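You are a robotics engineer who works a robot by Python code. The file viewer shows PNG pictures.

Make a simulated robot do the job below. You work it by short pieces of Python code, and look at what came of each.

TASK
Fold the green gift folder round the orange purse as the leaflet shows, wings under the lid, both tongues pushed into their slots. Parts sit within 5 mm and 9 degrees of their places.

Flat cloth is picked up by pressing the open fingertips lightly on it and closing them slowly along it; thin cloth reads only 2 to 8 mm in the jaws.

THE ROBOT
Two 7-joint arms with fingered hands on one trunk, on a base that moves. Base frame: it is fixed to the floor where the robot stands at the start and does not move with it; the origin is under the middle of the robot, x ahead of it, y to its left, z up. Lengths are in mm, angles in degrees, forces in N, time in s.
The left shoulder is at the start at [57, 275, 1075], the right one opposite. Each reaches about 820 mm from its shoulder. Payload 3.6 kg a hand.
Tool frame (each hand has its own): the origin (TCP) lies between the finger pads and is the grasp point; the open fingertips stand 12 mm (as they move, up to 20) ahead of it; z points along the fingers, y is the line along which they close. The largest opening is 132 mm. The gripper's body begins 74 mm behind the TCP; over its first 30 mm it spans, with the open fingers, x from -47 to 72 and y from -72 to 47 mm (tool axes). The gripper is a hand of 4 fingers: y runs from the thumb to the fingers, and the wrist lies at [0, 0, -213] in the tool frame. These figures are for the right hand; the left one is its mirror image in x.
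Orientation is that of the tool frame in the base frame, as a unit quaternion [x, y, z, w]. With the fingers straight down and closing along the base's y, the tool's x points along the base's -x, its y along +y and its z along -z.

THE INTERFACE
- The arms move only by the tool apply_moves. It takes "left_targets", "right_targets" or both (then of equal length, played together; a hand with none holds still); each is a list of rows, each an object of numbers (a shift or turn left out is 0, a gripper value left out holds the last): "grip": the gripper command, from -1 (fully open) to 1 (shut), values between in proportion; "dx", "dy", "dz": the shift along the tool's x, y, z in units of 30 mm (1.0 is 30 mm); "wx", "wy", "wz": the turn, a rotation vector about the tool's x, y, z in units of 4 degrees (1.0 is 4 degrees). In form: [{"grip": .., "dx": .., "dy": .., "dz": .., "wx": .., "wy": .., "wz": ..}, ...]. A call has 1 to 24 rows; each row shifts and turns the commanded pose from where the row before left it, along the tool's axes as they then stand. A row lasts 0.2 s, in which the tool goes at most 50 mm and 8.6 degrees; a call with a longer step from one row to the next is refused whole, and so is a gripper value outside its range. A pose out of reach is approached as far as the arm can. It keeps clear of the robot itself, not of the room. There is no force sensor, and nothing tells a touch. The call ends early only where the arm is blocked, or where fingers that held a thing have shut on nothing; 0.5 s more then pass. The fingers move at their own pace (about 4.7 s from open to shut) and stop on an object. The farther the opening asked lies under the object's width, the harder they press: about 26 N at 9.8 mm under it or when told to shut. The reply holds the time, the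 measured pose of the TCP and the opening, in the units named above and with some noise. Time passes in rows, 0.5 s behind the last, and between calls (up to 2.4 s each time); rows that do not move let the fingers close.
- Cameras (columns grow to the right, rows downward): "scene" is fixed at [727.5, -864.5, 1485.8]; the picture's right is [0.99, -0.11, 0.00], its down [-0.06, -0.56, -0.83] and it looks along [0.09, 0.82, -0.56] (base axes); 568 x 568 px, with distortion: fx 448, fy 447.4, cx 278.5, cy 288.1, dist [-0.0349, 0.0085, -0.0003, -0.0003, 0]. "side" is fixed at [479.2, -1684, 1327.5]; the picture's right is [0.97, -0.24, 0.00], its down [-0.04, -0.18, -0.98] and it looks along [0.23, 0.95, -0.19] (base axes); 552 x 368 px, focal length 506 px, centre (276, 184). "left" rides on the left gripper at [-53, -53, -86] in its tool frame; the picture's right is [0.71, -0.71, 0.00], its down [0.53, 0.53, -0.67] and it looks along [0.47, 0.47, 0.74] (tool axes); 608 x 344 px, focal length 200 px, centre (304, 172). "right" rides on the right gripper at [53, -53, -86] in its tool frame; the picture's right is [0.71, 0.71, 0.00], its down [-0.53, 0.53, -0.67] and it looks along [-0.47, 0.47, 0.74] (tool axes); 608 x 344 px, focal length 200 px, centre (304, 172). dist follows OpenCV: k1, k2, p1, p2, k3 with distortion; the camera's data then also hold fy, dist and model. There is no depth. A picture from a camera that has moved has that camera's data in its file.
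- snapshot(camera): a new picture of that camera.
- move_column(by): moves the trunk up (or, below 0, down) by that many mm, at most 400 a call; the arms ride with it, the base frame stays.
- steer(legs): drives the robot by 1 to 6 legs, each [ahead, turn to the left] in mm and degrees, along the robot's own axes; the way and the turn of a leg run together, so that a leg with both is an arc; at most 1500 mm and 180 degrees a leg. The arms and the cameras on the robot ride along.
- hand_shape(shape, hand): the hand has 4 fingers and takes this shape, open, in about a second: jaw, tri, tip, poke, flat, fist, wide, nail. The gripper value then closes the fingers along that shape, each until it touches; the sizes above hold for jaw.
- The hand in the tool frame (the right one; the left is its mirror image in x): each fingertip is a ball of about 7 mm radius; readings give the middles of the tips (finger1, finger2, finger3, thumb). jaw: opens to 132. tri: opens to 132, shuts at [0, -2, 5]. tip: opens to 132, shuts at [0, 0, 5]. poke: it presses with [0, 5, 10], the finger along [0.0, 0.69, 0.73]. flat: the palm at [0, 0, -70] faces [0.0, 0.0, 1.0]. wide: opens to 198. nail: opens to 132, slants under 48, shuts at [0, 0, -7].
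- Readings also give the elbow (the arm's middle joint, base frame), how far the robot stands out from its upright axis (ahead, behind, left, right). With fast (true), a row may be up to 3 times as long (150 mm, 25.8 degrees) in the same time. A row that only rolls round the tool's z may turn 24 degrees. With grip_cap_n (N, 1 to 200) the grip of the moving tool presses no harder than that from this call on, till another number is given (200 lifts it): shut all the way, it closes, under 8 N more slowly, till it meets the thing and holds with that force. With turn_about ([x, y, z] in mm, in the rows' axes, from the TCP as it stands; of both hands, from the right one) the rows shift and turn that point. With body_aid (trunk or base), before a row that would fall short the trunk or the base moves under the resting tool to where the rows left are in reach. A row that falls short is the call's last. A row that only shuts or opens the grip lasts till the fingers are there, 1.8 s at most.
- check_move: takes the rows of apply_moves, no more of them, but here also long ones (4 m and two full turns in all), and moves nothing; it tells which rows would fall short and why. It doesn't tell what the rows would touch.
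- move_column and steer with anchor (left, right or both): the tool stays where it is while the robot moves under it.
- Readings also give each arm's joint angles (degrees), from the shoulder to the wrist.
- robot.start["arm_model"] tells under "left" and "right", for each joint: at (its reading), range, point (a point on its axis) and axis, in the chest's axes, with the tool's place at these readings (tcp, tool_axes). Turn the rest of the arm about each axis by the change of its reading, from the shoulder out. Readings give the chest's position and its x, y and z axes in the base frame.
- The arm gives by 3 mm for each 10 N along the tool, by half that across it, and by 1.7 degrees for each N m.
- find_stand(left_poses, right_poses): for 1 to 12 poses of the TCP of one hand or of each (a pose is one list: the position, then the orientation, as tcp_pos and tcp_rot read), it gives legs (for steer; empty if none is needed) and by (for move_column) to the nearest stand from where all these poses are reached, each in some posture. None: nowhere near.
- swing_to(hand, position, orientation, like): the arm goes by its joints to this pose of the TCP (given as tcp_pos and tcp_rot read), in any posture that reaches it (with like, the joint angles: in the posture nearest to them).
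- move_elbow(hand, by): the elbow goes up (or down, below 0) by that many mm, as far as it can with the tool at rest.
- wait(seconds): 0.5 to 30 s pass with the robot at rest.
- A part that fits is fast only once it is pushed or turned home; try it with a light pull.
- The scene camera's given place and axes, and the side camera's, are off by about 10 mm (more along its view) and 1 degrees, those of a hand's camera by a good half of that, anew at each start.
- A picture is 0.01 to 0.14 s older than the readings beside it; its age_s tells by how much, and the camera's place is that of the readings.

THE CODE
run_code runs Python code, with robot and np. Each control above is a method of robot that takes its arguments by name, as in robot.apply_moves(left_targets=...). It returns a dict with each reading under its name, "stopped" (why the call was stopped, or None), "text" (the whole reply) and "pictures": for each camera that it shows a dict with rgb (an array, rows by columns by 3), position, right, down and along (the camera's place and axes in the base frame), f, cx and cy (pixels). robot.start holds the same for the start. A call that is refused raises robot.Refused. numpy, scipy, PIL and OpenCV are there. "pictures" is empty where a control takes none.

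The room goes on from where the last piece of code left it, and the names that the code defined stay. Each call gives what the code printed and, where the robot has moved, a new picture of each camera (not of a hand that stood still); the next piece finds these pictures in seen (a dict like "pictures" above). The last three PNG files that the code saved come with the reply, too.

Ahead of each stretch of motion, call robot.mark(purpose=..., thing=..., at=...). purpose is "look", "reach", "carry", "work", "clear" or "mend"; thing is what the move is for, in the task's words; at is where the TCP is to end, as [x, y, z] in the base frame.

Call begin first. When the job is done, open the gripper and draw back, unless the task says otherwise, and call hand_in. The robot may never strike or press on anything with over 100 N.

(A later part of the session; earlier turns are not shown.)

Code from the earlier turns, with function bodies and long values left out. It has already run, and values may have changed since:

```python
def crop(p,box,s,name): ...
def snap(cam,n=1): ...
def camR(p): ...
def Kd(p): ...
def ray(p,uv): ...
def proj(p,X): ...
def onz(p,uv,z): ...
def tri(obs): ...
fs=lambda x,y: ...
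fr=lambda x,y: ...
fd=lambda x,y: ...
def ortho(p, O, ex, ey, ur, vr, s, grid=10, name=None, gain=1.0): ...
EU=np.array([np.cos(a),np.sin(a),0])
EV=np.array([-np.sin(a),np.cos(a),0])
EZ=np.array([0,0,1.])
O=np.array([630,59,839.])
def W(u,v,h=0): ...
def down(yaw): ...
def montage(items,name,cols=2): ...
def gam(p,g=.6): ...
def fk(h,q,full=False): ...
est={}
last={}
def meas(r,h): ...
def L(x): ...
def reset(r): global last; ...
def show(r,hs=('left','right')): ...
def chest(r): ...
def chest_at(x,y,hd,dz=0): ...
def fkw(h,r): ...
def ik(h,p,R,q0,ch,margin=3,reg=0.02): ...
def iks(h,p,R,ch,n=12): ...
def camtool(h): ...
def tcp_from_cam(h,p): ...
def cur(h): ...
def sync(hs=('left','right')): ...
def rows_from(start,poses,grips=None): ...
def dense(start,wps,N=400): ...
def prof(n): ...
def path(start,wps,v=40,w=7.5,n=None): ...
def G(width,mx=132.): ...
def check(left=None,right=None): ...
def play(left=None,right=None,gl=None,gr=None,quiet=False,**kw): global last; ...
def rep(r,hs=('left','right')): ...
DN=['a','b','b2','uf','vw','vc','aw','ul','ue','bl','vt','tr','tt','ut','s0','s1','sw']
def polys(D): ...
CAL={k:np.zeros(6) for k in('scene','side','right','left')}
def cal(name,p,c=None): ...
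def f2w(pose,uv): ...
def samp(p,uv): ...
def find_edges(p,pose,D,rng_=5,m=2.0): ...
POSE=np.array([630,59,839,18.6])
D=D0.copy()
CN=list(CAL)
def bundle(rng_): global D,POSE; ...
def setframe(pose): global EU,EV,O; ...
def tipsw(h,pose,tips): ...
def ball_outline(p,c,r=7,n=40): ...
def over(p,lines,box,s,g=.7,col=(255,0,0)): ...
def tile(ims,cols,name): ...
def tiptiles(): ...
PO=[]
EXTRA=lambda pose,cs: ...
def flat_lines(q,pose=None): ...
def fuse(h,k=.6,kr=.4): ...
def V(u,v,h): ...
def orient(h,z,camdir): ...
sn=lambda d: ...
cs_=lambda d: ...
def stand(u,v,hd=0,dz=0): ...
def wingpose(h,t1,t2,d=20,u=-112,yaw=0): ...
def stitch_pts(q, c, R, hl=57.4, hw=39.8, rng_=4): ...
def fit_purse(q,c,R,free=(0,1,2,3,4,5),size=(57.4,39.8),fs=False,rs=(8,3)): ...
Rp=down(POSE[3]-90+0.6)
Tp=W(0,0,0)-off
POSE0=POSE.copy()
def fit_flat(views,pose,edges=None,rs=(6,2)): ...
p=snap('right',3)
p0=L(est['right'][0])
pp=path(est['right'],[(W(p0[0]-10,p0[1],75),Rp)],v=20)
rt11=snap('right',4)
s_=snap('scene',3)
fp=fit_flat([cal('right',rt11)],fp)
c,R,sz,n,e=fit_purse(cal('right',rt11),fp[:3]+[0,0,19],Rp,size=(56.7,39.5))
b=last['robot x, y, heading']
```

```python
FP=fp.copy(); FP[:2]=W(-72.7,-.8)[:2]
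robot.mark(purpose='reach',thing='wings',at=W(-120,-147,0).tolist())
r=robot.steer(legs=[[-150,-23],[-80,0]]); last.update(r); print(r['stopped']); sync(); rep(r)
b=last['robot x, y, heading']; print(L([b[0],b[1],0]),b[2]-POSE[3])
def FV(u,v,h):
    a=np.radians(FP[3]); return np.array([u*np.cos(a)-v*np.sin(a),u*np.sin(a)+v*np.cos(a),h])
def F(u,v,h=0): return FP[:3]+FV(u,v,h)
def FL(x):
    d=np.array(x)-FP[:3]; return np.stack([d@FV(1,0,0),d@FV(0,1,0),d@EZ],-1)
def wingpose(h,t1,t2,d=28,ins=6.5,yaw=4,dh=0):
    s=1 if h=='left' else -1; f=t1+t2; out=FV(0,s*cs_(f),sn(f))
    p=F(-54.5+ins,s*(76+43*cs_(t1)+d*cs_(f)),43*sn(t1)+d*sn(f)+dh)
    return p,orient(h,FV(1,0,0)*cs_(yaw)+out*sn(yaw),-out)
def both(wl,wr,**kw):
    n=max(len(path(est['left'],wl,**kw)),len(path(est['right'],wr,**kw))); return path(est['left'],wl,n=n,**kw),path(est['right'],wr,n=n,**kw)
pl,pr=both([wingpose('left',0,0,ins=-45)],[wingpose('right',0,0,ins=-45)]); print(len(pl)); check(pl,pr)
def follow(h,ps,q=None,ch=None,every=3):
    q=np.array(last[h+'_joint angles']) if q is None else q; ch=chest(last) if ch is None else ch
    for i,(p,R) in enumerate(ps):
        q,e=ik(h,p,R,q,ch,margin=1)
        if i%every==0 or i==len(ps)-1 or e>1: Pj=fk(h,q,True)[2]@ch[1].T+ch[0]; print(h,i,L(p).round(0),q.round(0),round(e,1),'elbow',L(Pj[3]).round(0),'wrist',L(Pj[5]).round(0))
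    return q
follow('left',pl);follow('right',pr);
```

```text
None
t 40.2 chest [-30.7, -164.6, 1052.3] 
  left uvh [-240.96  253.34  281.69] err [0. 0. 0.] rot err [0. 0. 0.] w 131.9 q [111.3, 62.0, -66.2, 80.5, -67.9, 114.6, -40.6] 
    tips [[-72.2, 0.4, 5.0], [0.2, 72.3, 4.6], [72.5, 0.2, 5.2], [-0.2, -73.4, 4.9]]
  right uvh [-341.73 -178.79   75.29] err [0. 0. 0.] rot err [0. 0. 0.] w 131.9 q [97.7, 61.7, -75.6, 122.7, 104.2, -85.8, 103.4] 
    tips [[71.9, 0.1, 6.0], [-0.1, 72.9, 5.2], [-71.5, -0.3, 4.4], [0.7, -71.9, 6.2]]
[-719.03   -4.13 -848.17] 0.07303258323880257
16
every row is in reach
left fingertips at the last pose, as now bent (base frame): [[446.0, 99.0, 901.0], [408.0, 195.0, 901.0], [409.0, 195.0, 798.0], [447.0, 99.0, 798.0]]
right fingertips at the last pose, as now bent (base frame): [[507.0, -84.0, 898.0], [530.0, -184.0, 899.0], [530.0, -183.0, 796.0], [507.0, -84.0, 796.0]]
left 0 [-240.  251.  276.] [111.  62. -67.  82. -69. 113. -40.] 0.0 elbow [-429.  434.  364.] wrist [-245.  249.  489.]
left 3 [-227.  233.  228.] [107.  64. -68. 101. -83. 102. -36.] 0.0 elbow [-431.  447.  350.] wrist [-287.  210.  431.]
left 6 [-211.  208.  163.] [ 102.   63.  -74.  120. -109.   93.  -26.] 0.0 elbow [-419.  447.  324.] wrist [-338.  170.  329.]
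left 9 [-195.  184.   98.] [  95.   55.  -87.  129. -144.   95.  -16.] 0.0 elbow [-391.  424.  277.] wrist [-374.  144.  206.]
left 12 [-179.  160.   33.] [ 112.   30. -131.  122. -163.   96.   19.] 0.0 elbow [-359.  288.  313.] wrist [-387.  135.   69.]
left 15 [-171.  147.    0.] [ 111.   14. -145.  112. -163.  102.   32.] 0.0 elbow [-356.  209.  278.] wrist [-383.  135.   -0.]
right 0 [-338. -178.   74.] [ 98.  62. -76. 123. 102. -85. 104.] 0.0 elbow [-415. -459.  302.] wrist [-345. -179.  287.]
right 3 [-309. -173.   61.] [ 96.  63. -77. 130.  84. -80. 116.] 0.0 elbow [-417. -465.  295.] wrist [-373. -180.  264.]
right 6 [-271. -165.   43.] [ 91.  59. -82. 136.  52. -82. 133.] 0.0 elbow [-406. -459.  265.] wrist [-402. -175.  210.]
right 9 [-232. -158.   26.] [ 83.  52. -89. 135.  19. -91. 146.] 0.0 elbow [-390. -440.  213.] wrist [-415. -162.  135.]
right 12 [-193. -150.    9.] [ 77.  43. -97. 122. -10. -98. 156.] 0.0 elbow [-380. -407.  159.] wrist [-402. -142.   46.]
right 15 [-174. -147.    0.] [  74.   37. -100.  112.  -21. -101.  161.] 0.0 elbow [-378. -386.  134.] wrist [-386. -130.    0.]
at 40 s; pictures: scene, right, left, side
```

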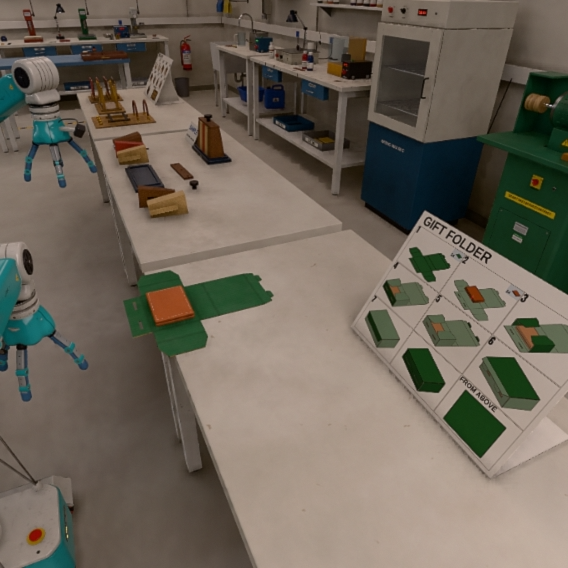

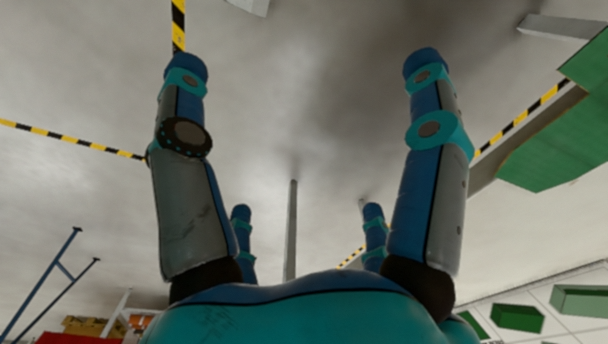

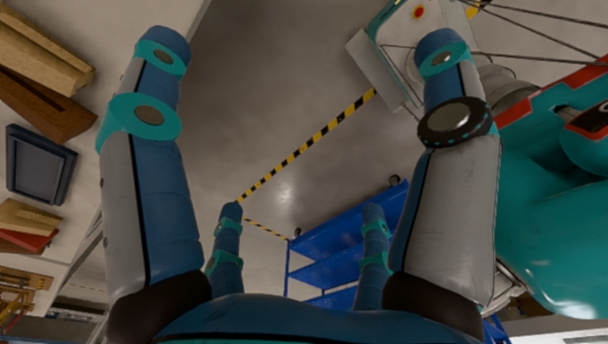

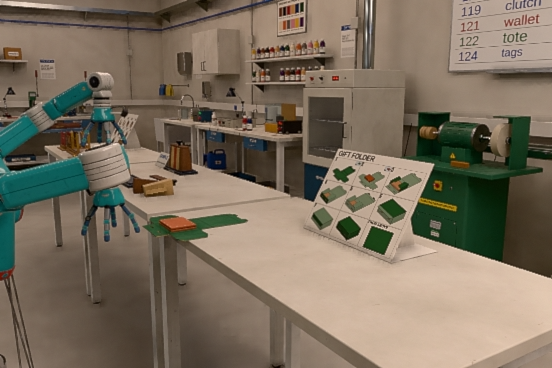

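```python
def seqw(h,tt,**kw): return [wingpose(h,a,b,**kw) for a,b in tt]
ttr=[(0,0),(20,20),(40,40),(60,60),(70,70),(85,85),(102,102),(102,102),(102,102),(102,102)]
ttl=[(0,0),(20,20),(40,40),(60,60),(70,70),(70,70),(70,70),(85,85),(95,95),(102,102)]
check(pl[1::2]+seqw('left',ttl),pr[1::2]+seqw('right',ttr))
for h in('left','right'):
    for q in iks(h,*wingpose(h,0,0,ins=-45),chest(last),10): print(h,q.round(0))
```

```text
left hand would fall short: row 18 (row 18: the arm would meet the robot's body; short by 4.0 mm and 7.0 degrees; another posture of the arm reaches the last pose; with body_aid the robot looks for a place from which the rows are in reach)
left fingertips at the last pose, as now bent (base frame): [[491.0, 128.0, 854.0], [513.0, 36.0, 812.0], [526.0, -4.0, 906.0], [504.0, 88.0, 948.0]]
right fingertips at the last pose, as now bent (base frame): [[559.0, -79.0, 852.0], [523.0, 7.0, 810.0], [511.0, 46.0, 904.0], [547.0, -40.0, 945.0]]
left [ 60.  41. -85. 114. 149.  92. -32.]
left [ 33.  30. -54. 113. -46. -72. 124.]
left [  4. -18. -13. 111. -42. -26.  66.]
left [  98.   28. -129.  113.    0. -105. -169.]
left [   4.  -20.  -11.  111.  140.   24. -118.]
right [ 57.  38. -82. 112. 147.  93. -36.]
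right [ 26.  21. -46. 112. -50. -67. 116.]
right [  4. -20. -14. 110. -49. -25.  70.]
right [ 110.   13. -143.  111. -161.  102.   30.]
right [  99.   25. -129.  112.    3. -106. -169.]
right [   4.  -20.  -14.  110.  131.   25. -110.]
at 40 s; pictures: scene, side
```

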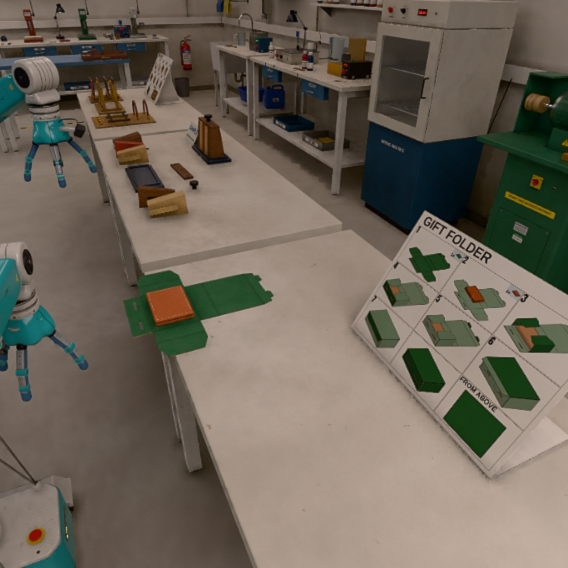

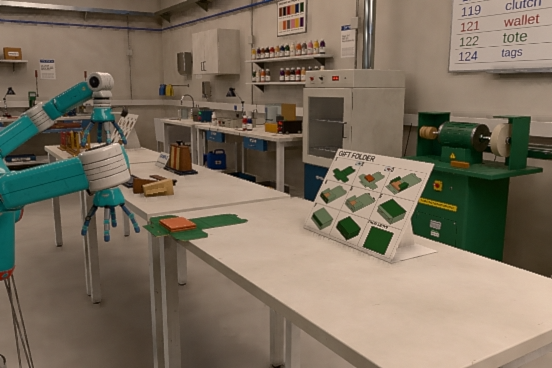

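```python
TL=wingpose('left',0,0,ins=-85,dh=60)
qL,e=ik('left',*TL,np.array([33,30,-54,113,-46,-72,124.]),chest(last)); print(qL.round(0),e)
q0=np.array(last['left_joint angles']); ch=chest(last)
for t in np.linspace(0,1,11):
    p,R,Pj,_=fk('left',q0+t*(qL-q0),True); print(round(t,1),L(ch[1]@p+ch[0]).round(0),'wrist',L(ch[1]@Pj[5]+ch[0]).round(0))
```

```text
[ 34.  31. -52. 127. -41. -82. 113.] 0.004176184532993807
0.0 [-242.  254.  283.] wrist [-242.  254.  496.]
0.1 [-218.  173.  226.] wrist [-225.  230.  431.]
0.2 [-212.   95.  186.] wrist [-220.  208.  367.]
0.3 [-218.   27.  168.] wrist [-224.  190.  305.]
0.4 [-225.  -22.  168.] wrist [-238.  175.  247.]
0.5 [-226.  -47.  178.] wrist [-260.  162.  197.]
0.6 [-217.  -46.  189.] wrist [-288.  152.  153.]
0.7 [-202.  -19.  187.] wrist [-320.  144.  118.]
0.8 [-188.   27.  165.] wrist [-354.  139.   91.]
0.9 [-188.   86.  121.] wrist [-389.  136.   72.]
1.0 [-211.  148.   60.] wrist [-423.  135.   60.]
at 40 s; pictures: none, as the robot has not moved
```

```python
robot.mark(purpose='reach',thing='wings',at=wingpose('left',0,0)[0].tolist())
try:
    r=robot.swing_to(hand='left',position=TL[0].tolist(),orientation=TL[1].as_quat().tolist(),like=qL.tolist()); last.update(r); est['left']=TL; rep(r); print(r['stopped']); sync()
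    lf3=snap('left',4)
except robot.Refused as e: print('refused',e)
```

```text
t 46.4 chest [-30.6, -164.7, 1052.3] 
  left uvh [-211.92  147.67   59.91] err [-1.31 -0.02 -0.09] rot err [ 0.18 -0.1   0.01] w 131.9 q [90.7, 40.4, -111.3, 127.8, -9.7, -111.0, 169.3] 
    tips [[-72.2, 0.4, 5.0], [0.2, 72.3, 4.6], [72.5, 0.2, 5.2], [-0.2, -73.4, 4.9]]
  right uvh [-341.6  -179.03   75.28] err [ 0.13 -0.24 -0.01] rot err [ 0.01 -0.   -0.  ] w 131.9 q [97.7, 61.7, -75.6, 122.7, 104.2, -85.8, 103.4] 
    tips [[71.9, 0.1, 6.0], [-0.1, 72.9, 5.2], [-71.5, -0.3, 4.4], [0.7, -71.9, 6.2]]
None
at 46 s; pictures: scene, left, side
```

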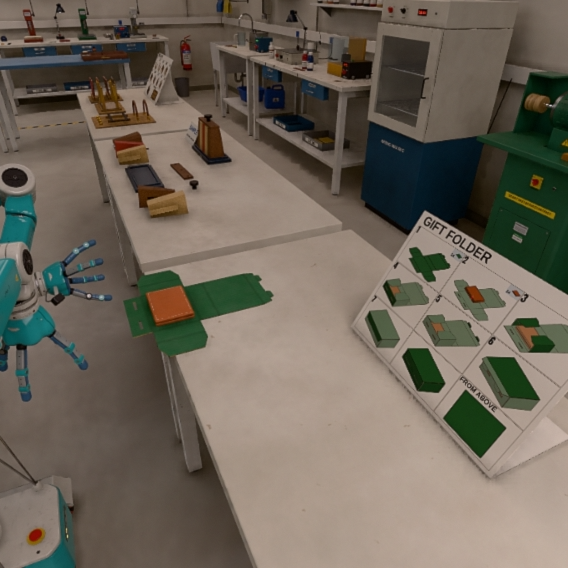

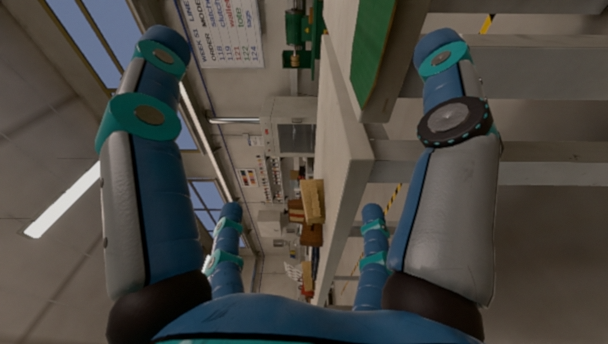

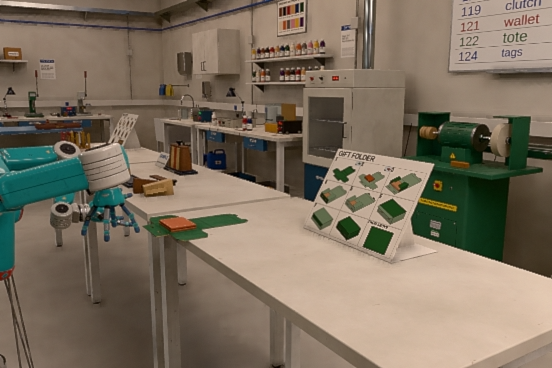

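```python
pl,pr=both([wingpose('left',0,0,ins=-25)],[wingpose('right',0,0,ins=-70,dh=8),wingpose('right',0,0,ins=-25)]); print(len(pl))
ok=check(pl[::-2][::-1]+seqw('left',ttl[:7]),pr[::-2][::-1]+seqw('right',ttr[:7]))
if ok:
    play(pl,pr,gl=G(36),gr=G(36)); lf4=snap('left',4); rt12=snap('right',4)
    ims=[]
    for h,p in(('left',lf4),('right',rt12)):
        q=cal(h,p); ls=[proj(q,f2w(FP,e)) for e in polys(D) if ((f2w(FP,e)-q['position'])@q['along']).min()>10]
        ims.append(over(q,ls+[ball_outline(q,c) for c in tipsw(h,cur(h),last[h+'_fingertips'])],(200,0,410,260),4))
    tile(ims,2,'a.png')
```

```text
17
right hand would fall short: row 5 (row 5: joint 4, 6 at its end (1 is at the shoulder); short by 24.0 mm and 14.0 degrees; another posture of the arm reaches the last pose; with body_aid the robot looks for a place from which the rows are in reach)
left fingertips at the last pose, as now bent (base frame): [[505.0, 96.0, 834.0], [522.0, 18.0, 901.0], [502.0, 82.0, 980.0], [484.0, 159.0, 913.0]]
right fingertips at the last pose, as now bent (base frame): [[559.0, -79.0, 852.0], [523.0, 7.0, 809.0], [511.0, 46.0, 903.0], [547.0, -40.0, 945.0]]
at 46 s; pictures: scene, side
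```

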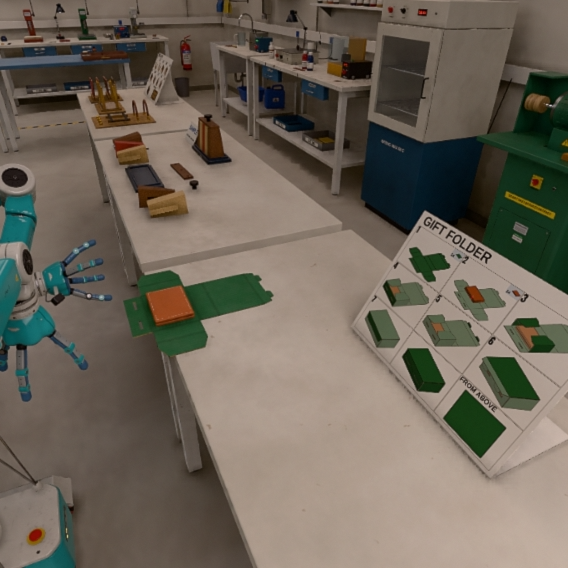

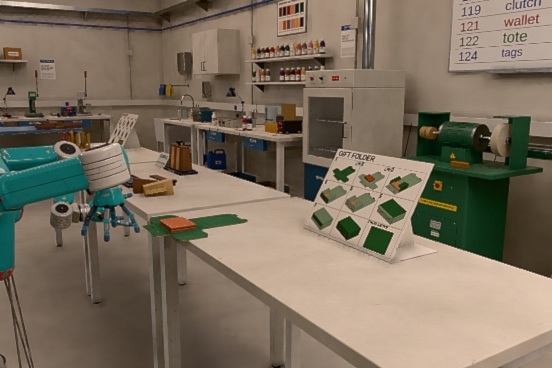

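```python
pl,pr=both([wingpose('left',0,0,ins=-32)],[wingpose('right',0,0,ins=-32)]); print(len(pl))
ok=check(pl[::-2][::-1]+seqw('left',ttl[:7]),pr[::-2][::-1]+seqw('right',ttr[:7]))
def handview():
    ims=[]
    for h in('left','right'):
        q=cal(h,snap(h,3)); ls=[proj(q,f2w(FP,e)) for e in polys(D) if ((f2w(FP,e)-q['position'])@q['along']).min()>10]
        ims.append(over(q,ls+[ball_outline(q,c) for c in tipsw(h,cur(h),last[h+'_fingertips'])],(200,0,410,260),4))
    tile(ims,2,'a.png')
if ok:
    play(pl,pr,gl=G(36),gr=G(36)); lf4=snap('left',4); rt12=snap('right',4); handview()
```

```text
16
every row is in reach
left fingertips at the last pose, as now bent (base frame): [[504.0, 96.0, 834.0], [522.0, 19.0, 901.0], [501.0, 82.0, 980.0], [484.0, 159.0, 913.0]]
right fingertips at the last pose, as now bent (base frame): [[559.0, -79.0, 852.0], [523.0, 7.0, 809.0], [511.0, 46.0, 903.0], [547.0, -40.0, 945.0]]
t 50.1 chest [-30.5, -164.7, 1052.2] ["left joints allow a turn about the tool's z of: [360.0, -90.0]", "right joints allow a turn about the tool's z of: [80.0, -360.0]"]
  left uvh [-155.36  147.39    1.04] err [2.25 0.26 1.04] rot err [0.1  0.03 0.02] w 36.5 q [64.1, 40.6, -88.5, 111.0, -28.6, -91.9, 152.1] 
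    tips [[-24.9, 0.8, 5.2], [0.4, 24.9, 5.3], [25.3, 0.0, 4.7], [-0.3, -24.8, 5.0]]
  right uvh [-160.99 -148.5    -0.69] err [-0.21 -1.64 -0.69] rot err [-0.17  0.19 -0.2 ] w 36.2 q [64.9, 38.0, -89.1, 110.5, -27.4, -94.9, 151.5] 
    tips [[25.0, 0.2, 4.7], [0.6, 25.6, 4.7], [-23.6, 1.4, 5.2], [0.6, -24.2, 5.4]]
at 50 s; pictures: scene, right, left, side, a.png
```

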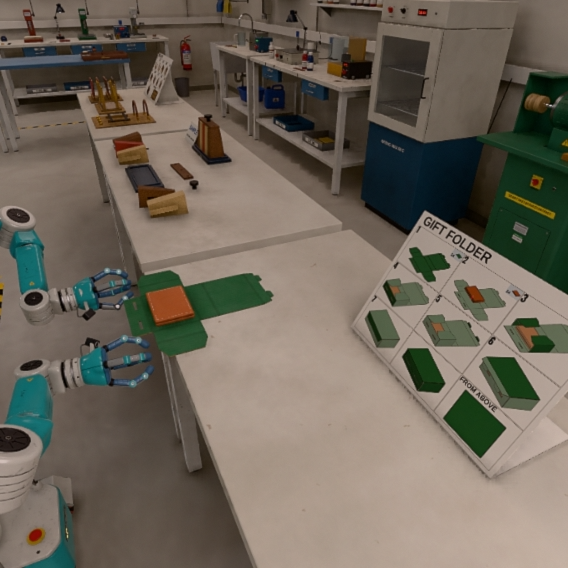

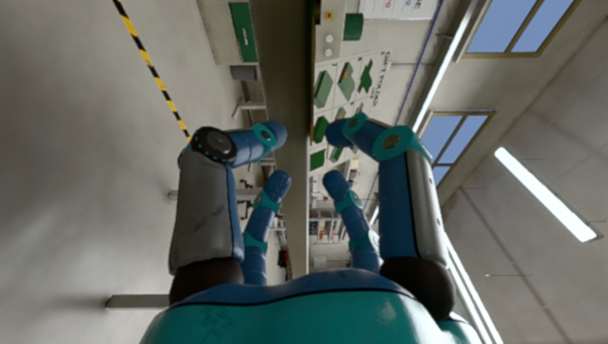

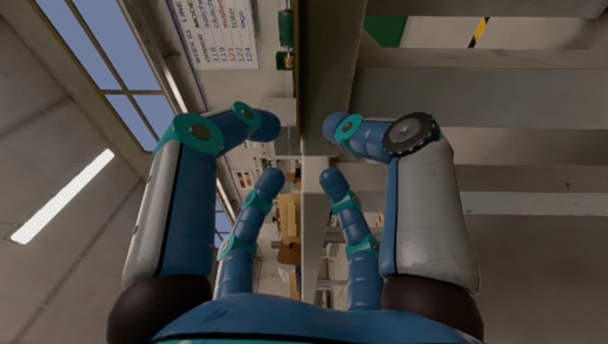

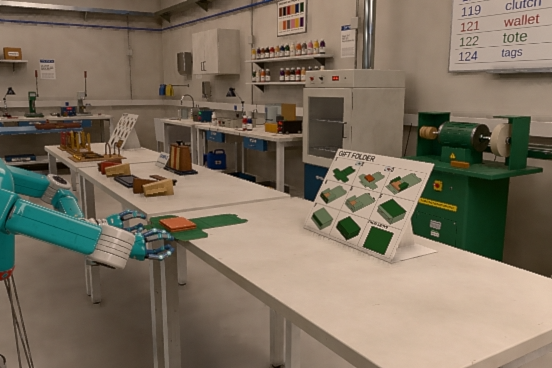

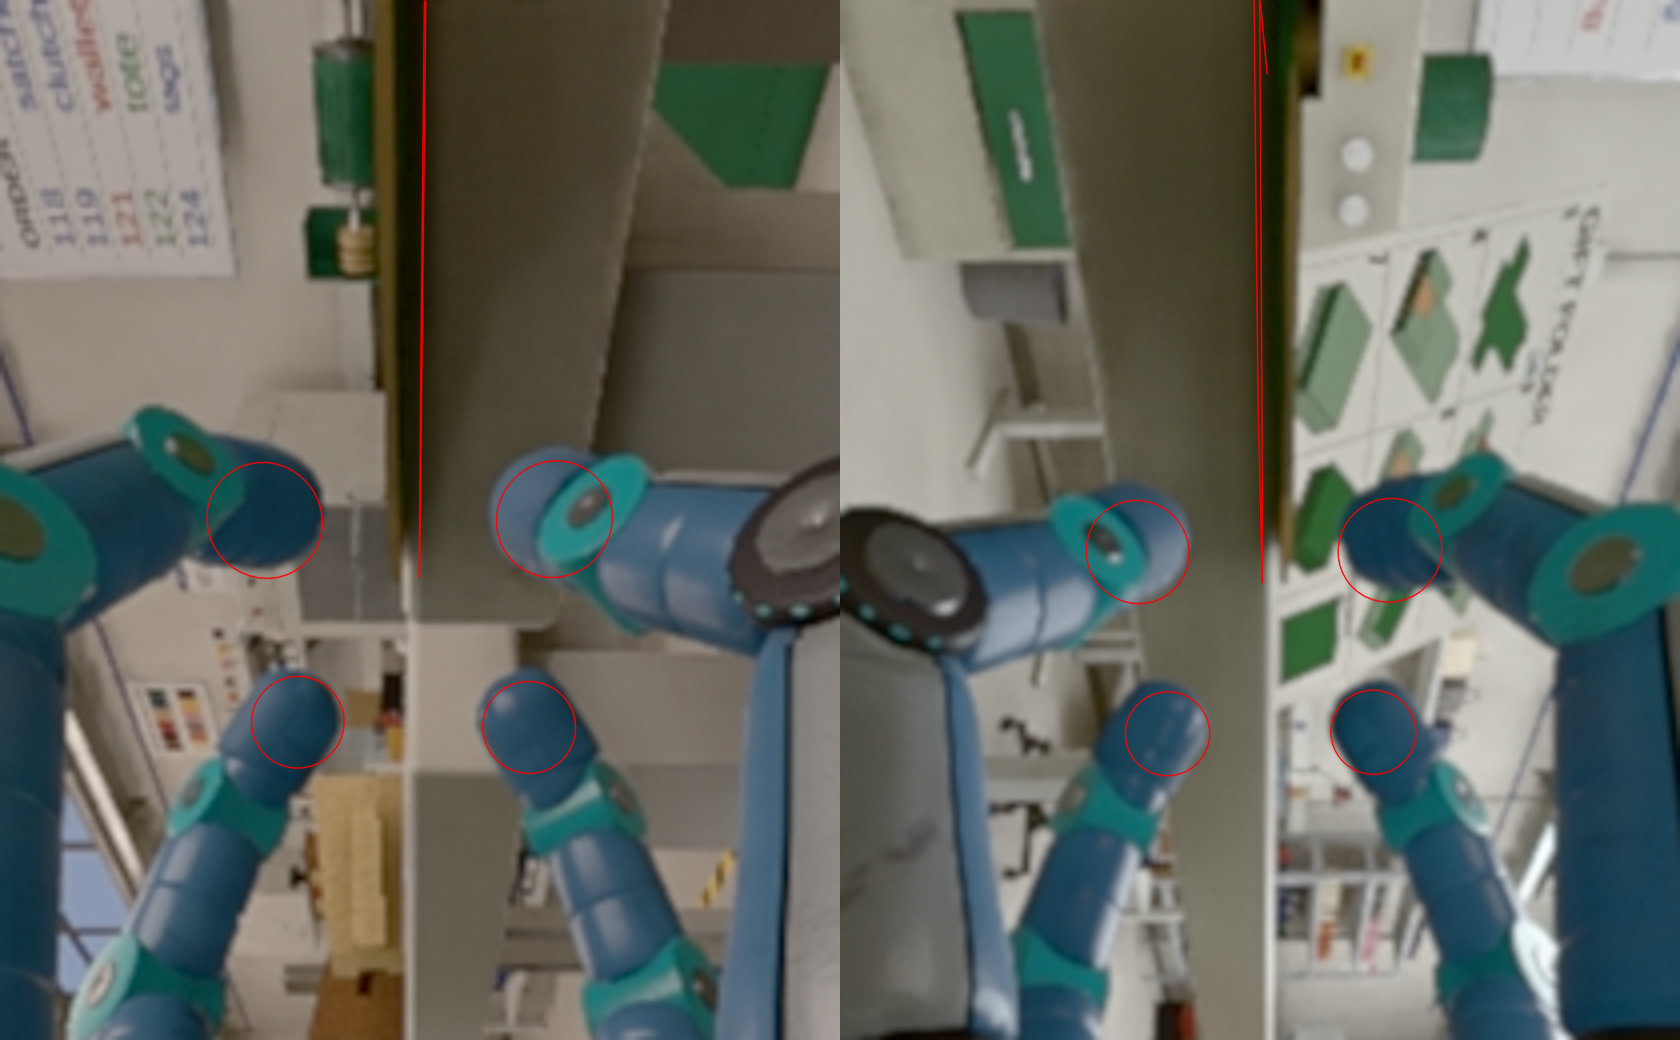

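```python
EO=[]
for h,p in(('left',lf4),('right',rt12)):
    im=p['rgbf']
    for y in(30,50,70,90,110,130):
        seg=im[y-3:y+4,288:320].mean(0); sc=(seg[:,0]-seg[:,2])/(seg.sum(1)+15)
        xs=np.arange(288,320)+.5; m=(abs(xs-(297.5 if h=='left' else 312.5))<3.5); w_=np.clip(sc-.1,0,1)*m
        x=(w_*xs).sum()/w_.sum(); print(h,y,round(x,1),seg[m,0].round(0),seg[m,2].round(0)); EO.append((h,p,np.array([x,y+.5])))
tile([over(lf4,[],(280,10,320,150),8,.5),over(rt12,[],(290,10,330,150),8,.5),over(lf3,flat_lines(cal('left',lf3),FP),(330,0,430,140),8,.6)],3,'a.png')
```

```text
left 30 297.2 [49. 58. 59. 55. 33. 12.  7.] [10. 10. 10. 11.  2.  0.  0.]
left 50 297.5 [44. 54. 58. 55. 38. 16.  7.] [12. 12. 11. 11.  5.  0.  0.]
left 70 297.4 [32. 48. 55. 53. 37. 14.  6.] [ 7. 12. 12. 12.  5.  0.  0.]
left 90 297.4 [28. 35. 49. 50. 38. 17.  7.] [ 6.  6. 12. 12.  6.  0.  0.]
left 110 298.9 [114. 109.  73.  48.  47.  25.   8.] [90. 85. 44. 14. 13.  1.  0.]
left 130 299.1 [50. 50. 52. 55. 56. 46. 26.] [40. 37. 30. 21. 15. 10.  1.]
right 30 312.2 [ 5.  8. 24. 45. 55. 61. 94.] [ 0.  0.  1. 10. 16. 27. 69.]
right 50 312.0 [  6.  12.  36.  59.  63.  72. 106.] [ 0.  0.  6. 17. 20. 38. 80.]
right 70 311.3 [  9.  16.  37.  55.  65. 114. 166.] [  0.   0.   7.  19.  35.  94. 152.]
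right 90 311.2 [ 8. 13. 30. 46. 60. 73. 67.] [ 0.  0.  6. 18. 35. 57. 57.]
right 110 310.6 [ 11.  23.  39.  56. 115. 171. 181.] [  0.   3.  14.  34.  99. 159. 169.]
right 130 311.3 [30. 53. 75. 75. 58. 36. 22.] [ 4. 14. 27. 30. 26. 18. 13.]
at 50 s; pictures: none, as the robot has not moved
```

View /workdir/runs/start0/a.png

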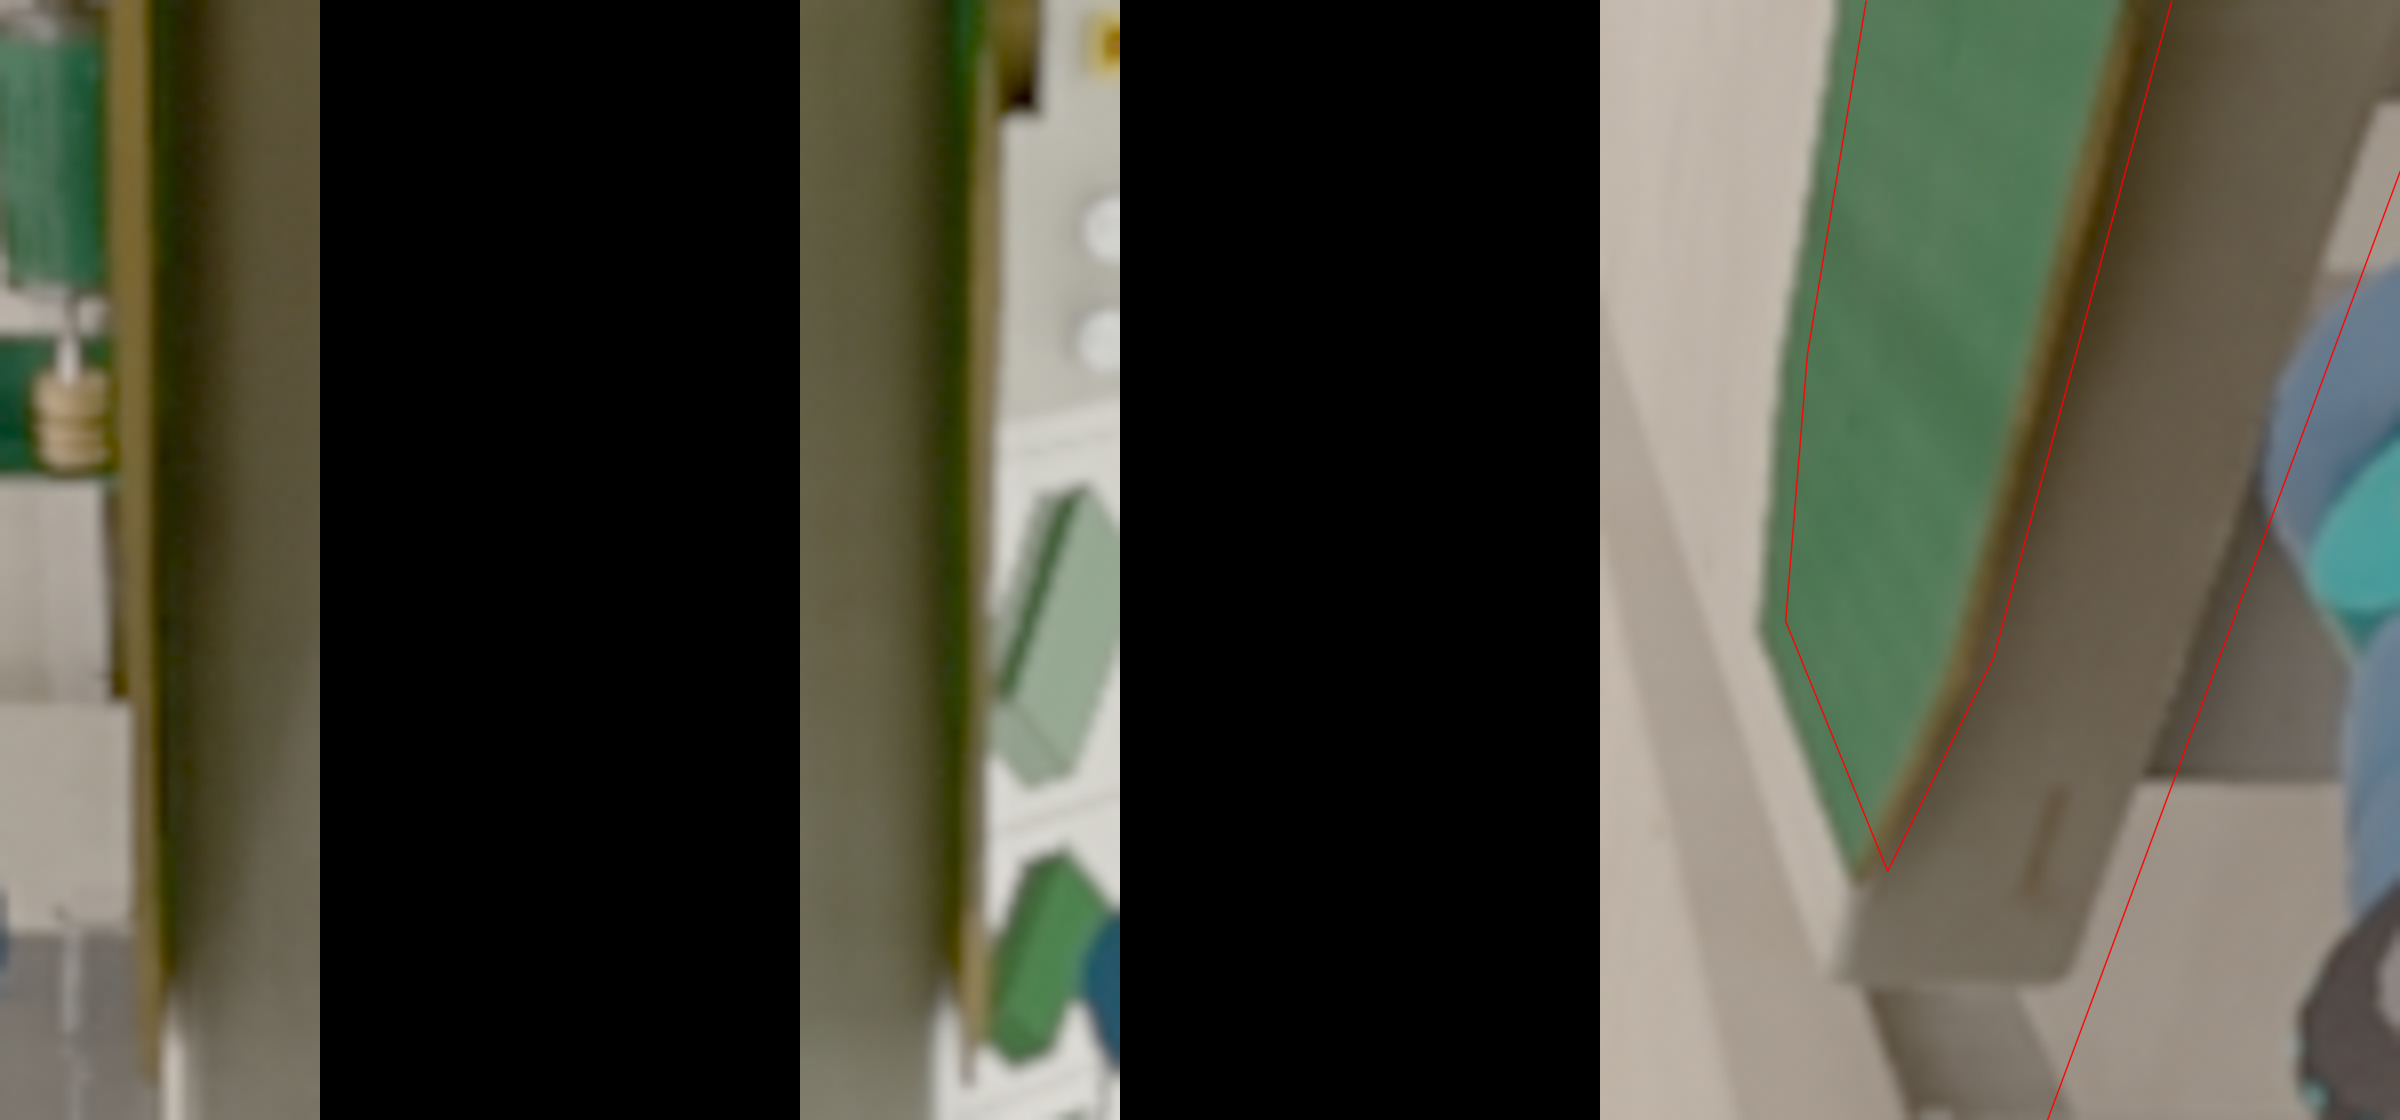

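```python
EO=[('left',lf4,np.array([(297.2,30),(297.5,50),(297.6,70),(297.9,90),(298.5,110)])),('right',rt12,np.array([(313.3,30),(313.0,50),(312.7,70),(312.4,90),(312.1,110)]))]
def onplane(q,uv,P0,n):
    v=ray(q,uv); t=((P0-q['position'])@n)/(v@n); return q['position']+v*t[:,None]
Pfe=F(-54.5,0,0); nfe=FV(1,0,0)
for h,p,offs in(('left',lf4,[(0,-2),(-.6,-.8),(-.7,-1.5),(-1,-1.5)]),('right',rt12,[(.5,-3),(0,-1),(-1.2,-1.2),(0,-2.5)])):
    X=tipsw(h,tcp_from_cam(h,p),last[h+'_fingertips']); PO.append((h,p,X,proj(cal(h,p),X)+offs,1.5))
def EXTRA(pose,cs):
    a=[((proj(cal(n,p,cs[CN.index(n)]),X)-uv)/sg/1.3).ravel() for n,p,X,uv,sg in PO]
    a+=[(onplane(cal(n,p,cs[CN.index(n)]),uv,Pfe,nfe)[:,2]-(pose[2]-.3))/.3 for n,p,uv in EO]
    return np.concatenate(a)
POSE=POSE0.copy()
for rg in(2,1.5): obs=bundle(rg)
print(CAL); print(dict(zip(DN,D.round(1).tolist())))
for n,p,uv in EO: print(n,onplane(cal(n,p),uv,Pfe,nfe)[:,2])
for n,p,X,uv,sg in PO: print(n,(proj(cal(n,p),X)-uv).round(1).tolist())
```

```text
[(105, 0.16), (57, 0.17), (134, 0.21), (129, 0.17), (63, 0.1), (80, 0.33), (54, 0.35), (34, 0.18), (58, 0.07), (51, 0.07), (100, 0.15)] [632.52  59.03 852.13  18.33] [0.27 0.27 0.25 0.06]
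[(104, 0.16), (57, 0.17), (134, 0.21), (129, 0.17), (63, 0.1), (80, 0.33), (55, 0.34), (34, 0.18), (58, 0.07), (52, 0.07), (100, 0.15)] [632.51  59.04 852.12  18.33] [0.27 0.27 0.25 0.06]
{'scene': array([ -5.65, -16.7 ,   7.58,  -0.11,   0.39,  -0.47]), 'side': array([ 1.75,  1.6 , -1.87,  0.05,  0.48, -0.09]), 'right': array([-1.13,  2.64, -6.64, -0.14, -0.06,  1.03]), 'left': array([ 0.65,  3.03,  6.22, -0.38,  0.16, -0.54])}
{'a': 54.4, 'b': 76.1, 'b2': 75.8, 'uf': -99.4, 'vw': 170.5, 'vc': 138.6, 'aw': 38.3, 'ul': 214.7, 'ue': 239.1, 'bl': 68.0, 'vt': 39.7, 'tr': 16.0, 'tt': 12.3, 'ut': 250.8, 's0': -78.2, 's1': -72.4, 'sw': 17.0}
left [851.84 851.84 851.94 851.94 851.77]
right [851.81 851.86 851.91 851.97 852.04]
scene [[0.5, 0.5], [0.2, 0.5], [0.2, 0.5], [0.6, 0.5]]
scene [[-0.4, 0.4], [-0.4, 0.4], [-0.2, 0.4], [-0.2, 0.5]]
scene [[0.3, 0.6], [-0.0, 0.6], [-0.1, 0.6], [0.2, 0.6]]
side [[0.0, 0.3], [0.1, 0.3], [0.2, 0.3], [0.1, 0.4]]
side [[0.1, 0.3], [0.1, 0.3], [0.1, 0.3], [0.2, 0.3]]
right [[-4.1, 1.1], [-1.6, -2.6], [0.6, -2.4], [4.7, 1.9]]
left [[2.6, -1.2], [0.2, -1.7], [-0.7, -2.1], [-4.1, 0.6]]
left [[-0.1, 0.6], [0.4, -1.0], [-0.3, -0.4], [-0.2, 0.0]]
right [[-0.6, -0.1], [-0.1, -2.6], [2.3, -2.4], [1.5, -0.6]]
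at 50 s; pictures: none, as the robot has not moved
```

```python
POSE[2]=851.95; POSE0=POSE.copy(); setframe(POSE)
s_=snap('scene',3); FP[2]=POSE[2]
fit_flat([cal('scene',s_)],FP); fit_flat([cal('right',rt11)],FP); FP=fit_flat([cal('scene',s_),cal('right',rt11),cal('left',lf3)],FP)
print('table edge',L(onz(cal('left',lf3),[[330+240/8,980/8]],850.9)))
fuse('left',.8);fuse('right',.8)
pl,pr=both([wingpose('left',0,0,ins=8)],[wingpose('right',0,0,ins=8)],v=14)
play(pl,pr,gl=G(24),gr=G(24))
fuse('left',.7);fuse('right',.7)
play([wingpose('left',0,0,ins=8)]*2,[wingpose('right',0,0,ins=8)]*2,gl=[None,1],gr=[None,1],grip_cap_n=8); handview()
```

```text
folder at [-73.99  -3.18   0.  ] yaw -0.53 [72] 0.37
folder at [-72.86  -0.79   0.  ] yaw -0.61 [64] 0.31
folder at [-72.94  -1.1    0.  ] yaw -0.63 [71, 66, 30] 0.55
table edge [[-113.36  183.97   -1.05]]
t 51.4 chest [-30.6, -164.7, 1052.7] ["left joints allow a turn about the tool's z of: [360.0, -80.0]", "right joints allow a turn about the tool's z of: [80.0, -360.0]"]
  left uvh [-118.11  145.01   -1.78] err [-0.29 -1.39 -1.78] rot err [-0.37  0.15  0.  ] w 23.2 q [65.4, 39.4, -86.2, 103.9, -26.4, -85.5, 153.1] 
    tips [[-17.2, 0.1, 5.2], [1.3, 17.2, 4.8], [16.8, 0.2, 5.3], [0.1, -18.3, 4.9]]
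  right uvh [-120.84 -147.11    0.73] err [0.21 0.47 0.73] rot err [ 0.28  0.16 -0.15] w 24.9 q [63.7, 37.0, -83.4, 103.0, -27.1, -86.7, 150.1] 
    tips [[18.1, -0.1, 4.8], [0.4, 18.1, 5.5], [-17.7, 0.2, 5.1], [0.1, -18.9, 6.3]]
t 53.0 chest [-30.6, -164.7, 1052.7] ["left joints allow a turn about the tool's z of: [360.0, -80.0]", "right joints allow a turn about the tool's z of: [80.0, -360.0]"]
  left uvh [-116.77  147.6     0.58] err [1.05 1.19 0.58] rot err [ 0.09 -0.   -0.03] w 1.9 q [65.5, 39.7, -86.2, 104.1, -26.4, -85.5, 152.8] 
    tips [[-8.4, 0.7, 5.1], [0.4, 8.5, 4.2], [6.8, 0.2, 4.5], [0.0, -6.3, 5.2]]
  right uvh [-120.14 -147.23   -1.06] err [ 0.91  0.35 -1.06] rot err [ 0.28  0.22 -0.03] w 3.6 q [63.6, 37.0, -83.4, 103.1, -27.2, -86.7, 150.1] 
    tips [[7.5, 0.3, 5.0], [-0.1, 8.2, 5.0], [-7.1, -0.1, 4.7], [0.0, -7.3, 4.6]]
at 53 s; pictures: scene, right, left, side, a.png
```

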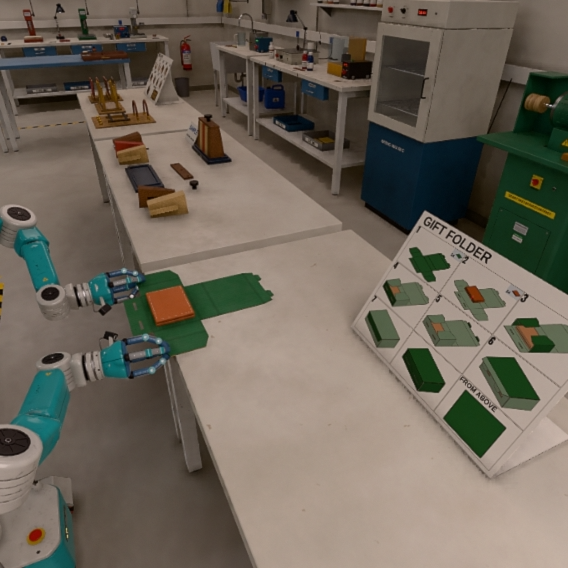

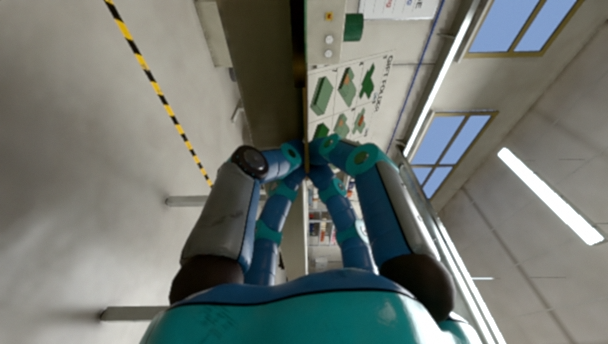

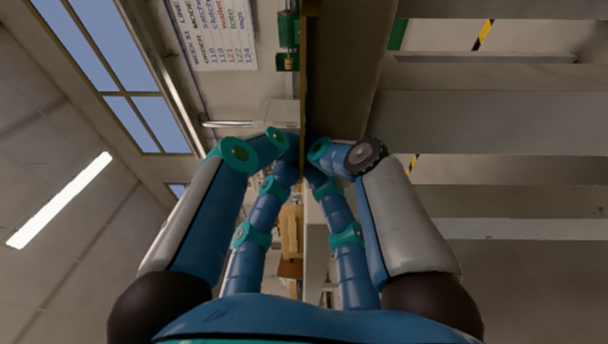

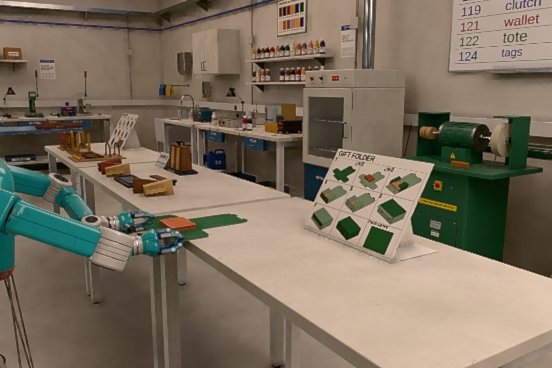

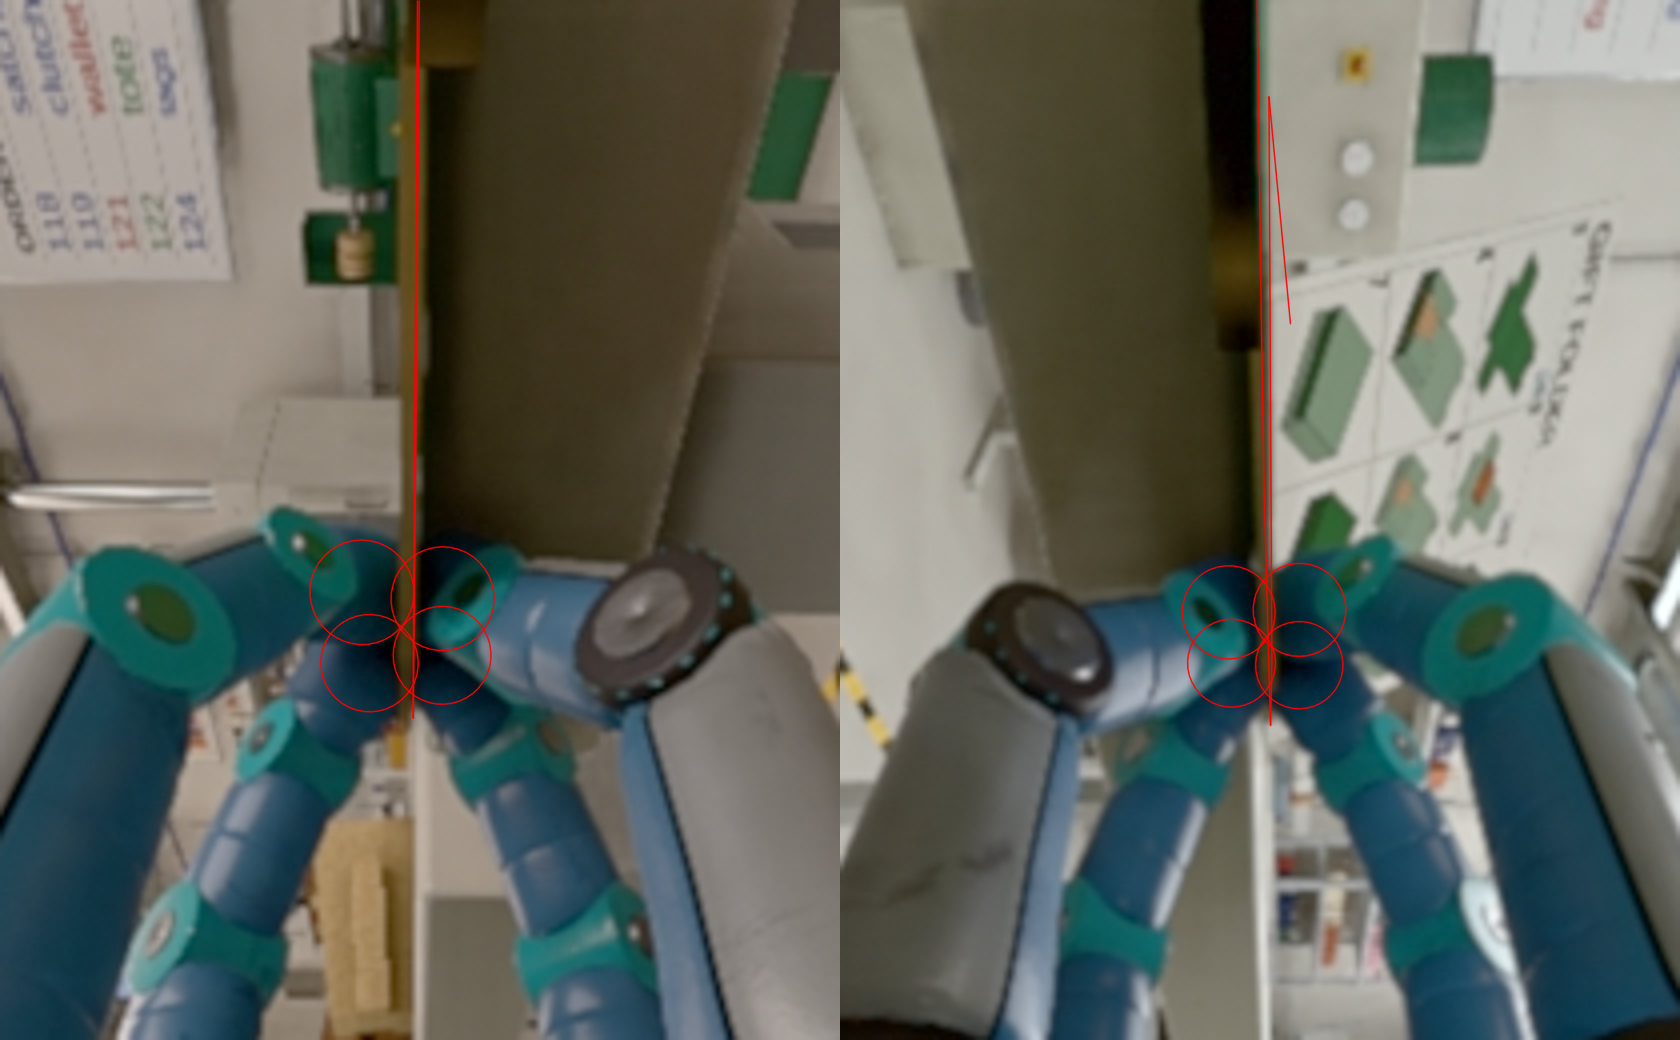

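```python
def arc(h,a,b,n=None,**kw):
    a=np.array(a,float);b=np.array(b,float)
    if n is None:
        n=1
        while np.diff(np.r_[0,prof(n)]).max()*max(abs((b-a).sum()),abs(b-a).max())>8.2: n+=1
    return [wingpose(h,*(a+t*(b-a)),**{'ins':8,**kw}) for t in prof(n)]
# wire model of the folder for overlays
def model(l=(0,0),r=(0,0),fw=0,bk=(0,0,0),tg=(0,0),purse=True):
    out=[[F(-56,-76),F(56,-76),F(56,76),F(-56,76),F(-56,-76)]]
    for s,(t1,t2) in((1,l),(-1,r)):
        P=lambda u,d:F(u,s*(76+43*cs_(t1)+d*cs_(t1+t2)),43*sn(t1)+d*sn(t1+t2))
        out+=[[F(-54.5,s*76),P(-54.5,0),P(-54.5,19.7),P(-38.4,51.5),P(38.4,51.5),P(54.5,19.7),P(54.5,0),F(54.5,s*76)],[P(-54.5,0),P(54.5,0)]]
    P=lambda d,v:F(-56-d*cs_(fw),v,d*sn(fw))
    out+=[[P(0,-76),P(43,-76),P(43,76),P(0,76)]]+[[P(16,c-17),P(23,c-17),P(23,c+17),P(16,c+17),P(16,c-17)] for c in(-39.8,39.8)]
    a=np.cumsum(bk); x=np.array([56.,0]); hw=76
    for ang,ln,w2 in zip(a,(44.5,114,24.5),(76,76,68)):
        y=x+ln*np.array([cs_(ang),sn(ang)]); out.append([F(x[0],-hw,x[1]),F(y[0],-w2,y[1]),F(y[0],w2,y[1]),F(x[0],hw,x[1])]); x=y
    for c,t in zip((39.8,-39.8),tg):
        P=lambda d,v:F(x[0]+d*cs_(a[2]+t),c+v,x[1]+d*sn(a[2]+t)); out.append([P(0,-15),P(5,-15),P(12,-11),P(12,11),P(5,15),P(0,15)])
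    if purse: out.append([F(u*39.5,v*56.7,19.3) for u,v in((-1,-1),(1,-1),(1,1),(-1,1),(-1,-1))])
    return out
def plines(q,mod):
    ls=[]
    for pl_ in mod:
        for a,b in zip(pl_[:-1],pl_[1:]):
            X=np.linspace(a,b,12); X=X[(X-q['position'])@q['along']>8]
            if len(X)>1: ls.append(proj(q,X))
    return ls
def look(mod=[],c=None,R=125,hands=('left','right'),n=3,name='a.png'):
    c=F(0,0,25) if c is None else c; ims=[]; global Q; Q={}
    for cam in('scene','side'):
        q=Q[cam]=cal(cam,snap(cam,n)); x,y=proj(q,c)[0]; r_=R*q['f']/((c-q['position'])@q['along']); box=(int(x-r_),int(y-r_*.85),int(x+r_),int(y+r_*.85))
        ims.append(over(q,plines(q,mod),box,790/(box[2]-box[0])))
    tile(ims,2,name)
    if hands:
        ims=[]
        for h in hands: q=Q[h]=cal(h,snap(h,n)); ims.append(over(q,plines(q,mod),(0,0,608,344),2.2))
        tile(ims,1,'b.png')
robot.mark(purpose='work',thing='wings',at=wingpose('right',100,100)[0].tolist())
play(arc('left',(0,0),(28,28)),arc('right',(0,0),(28,28))); look(model((28,28),(28,28)),R=170)
```

```text
t 55.4 chest [-31.6, -165.0, 1051.4] ["left joints allow a turn about the tool's z of: [320.0, -140.0]", "right joints allow a turn about the tool's z of: [140.0, -320.0]"]
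  left uvh [-116.68  130.1    43.57] err [1.33 1.08 0.17] rot err [-0.15  0.02  0.04] w 2.7 q [83.3, 39.1, -102.2, 106.9, -16.9, -92.2, 108.5] 
    tips [[-8.4, 0.7, 5.1], [0.4, 8.5, 4.2], [6.8, 0.2, 4.5], [0.0, -6.3, 5.2]]
  right uvh [-123.13 -130.27   43.63] err [-2.27 -0.07  0.23] rot err [ 0.03 -0.11 -0.22] w 3.6 q [80.3, 37.1, -98.0, 106.1, -17.9, -93.6, 104.5] 
    tips [[7.5, 0.3, 5.0], [0.2, 7.6, 3.8], [-7.1, -0.1, 4.7], [0.0, -7.3, 4.6]]
at 56 s; pictures: scene, right, left, side, a.png, b.png
```

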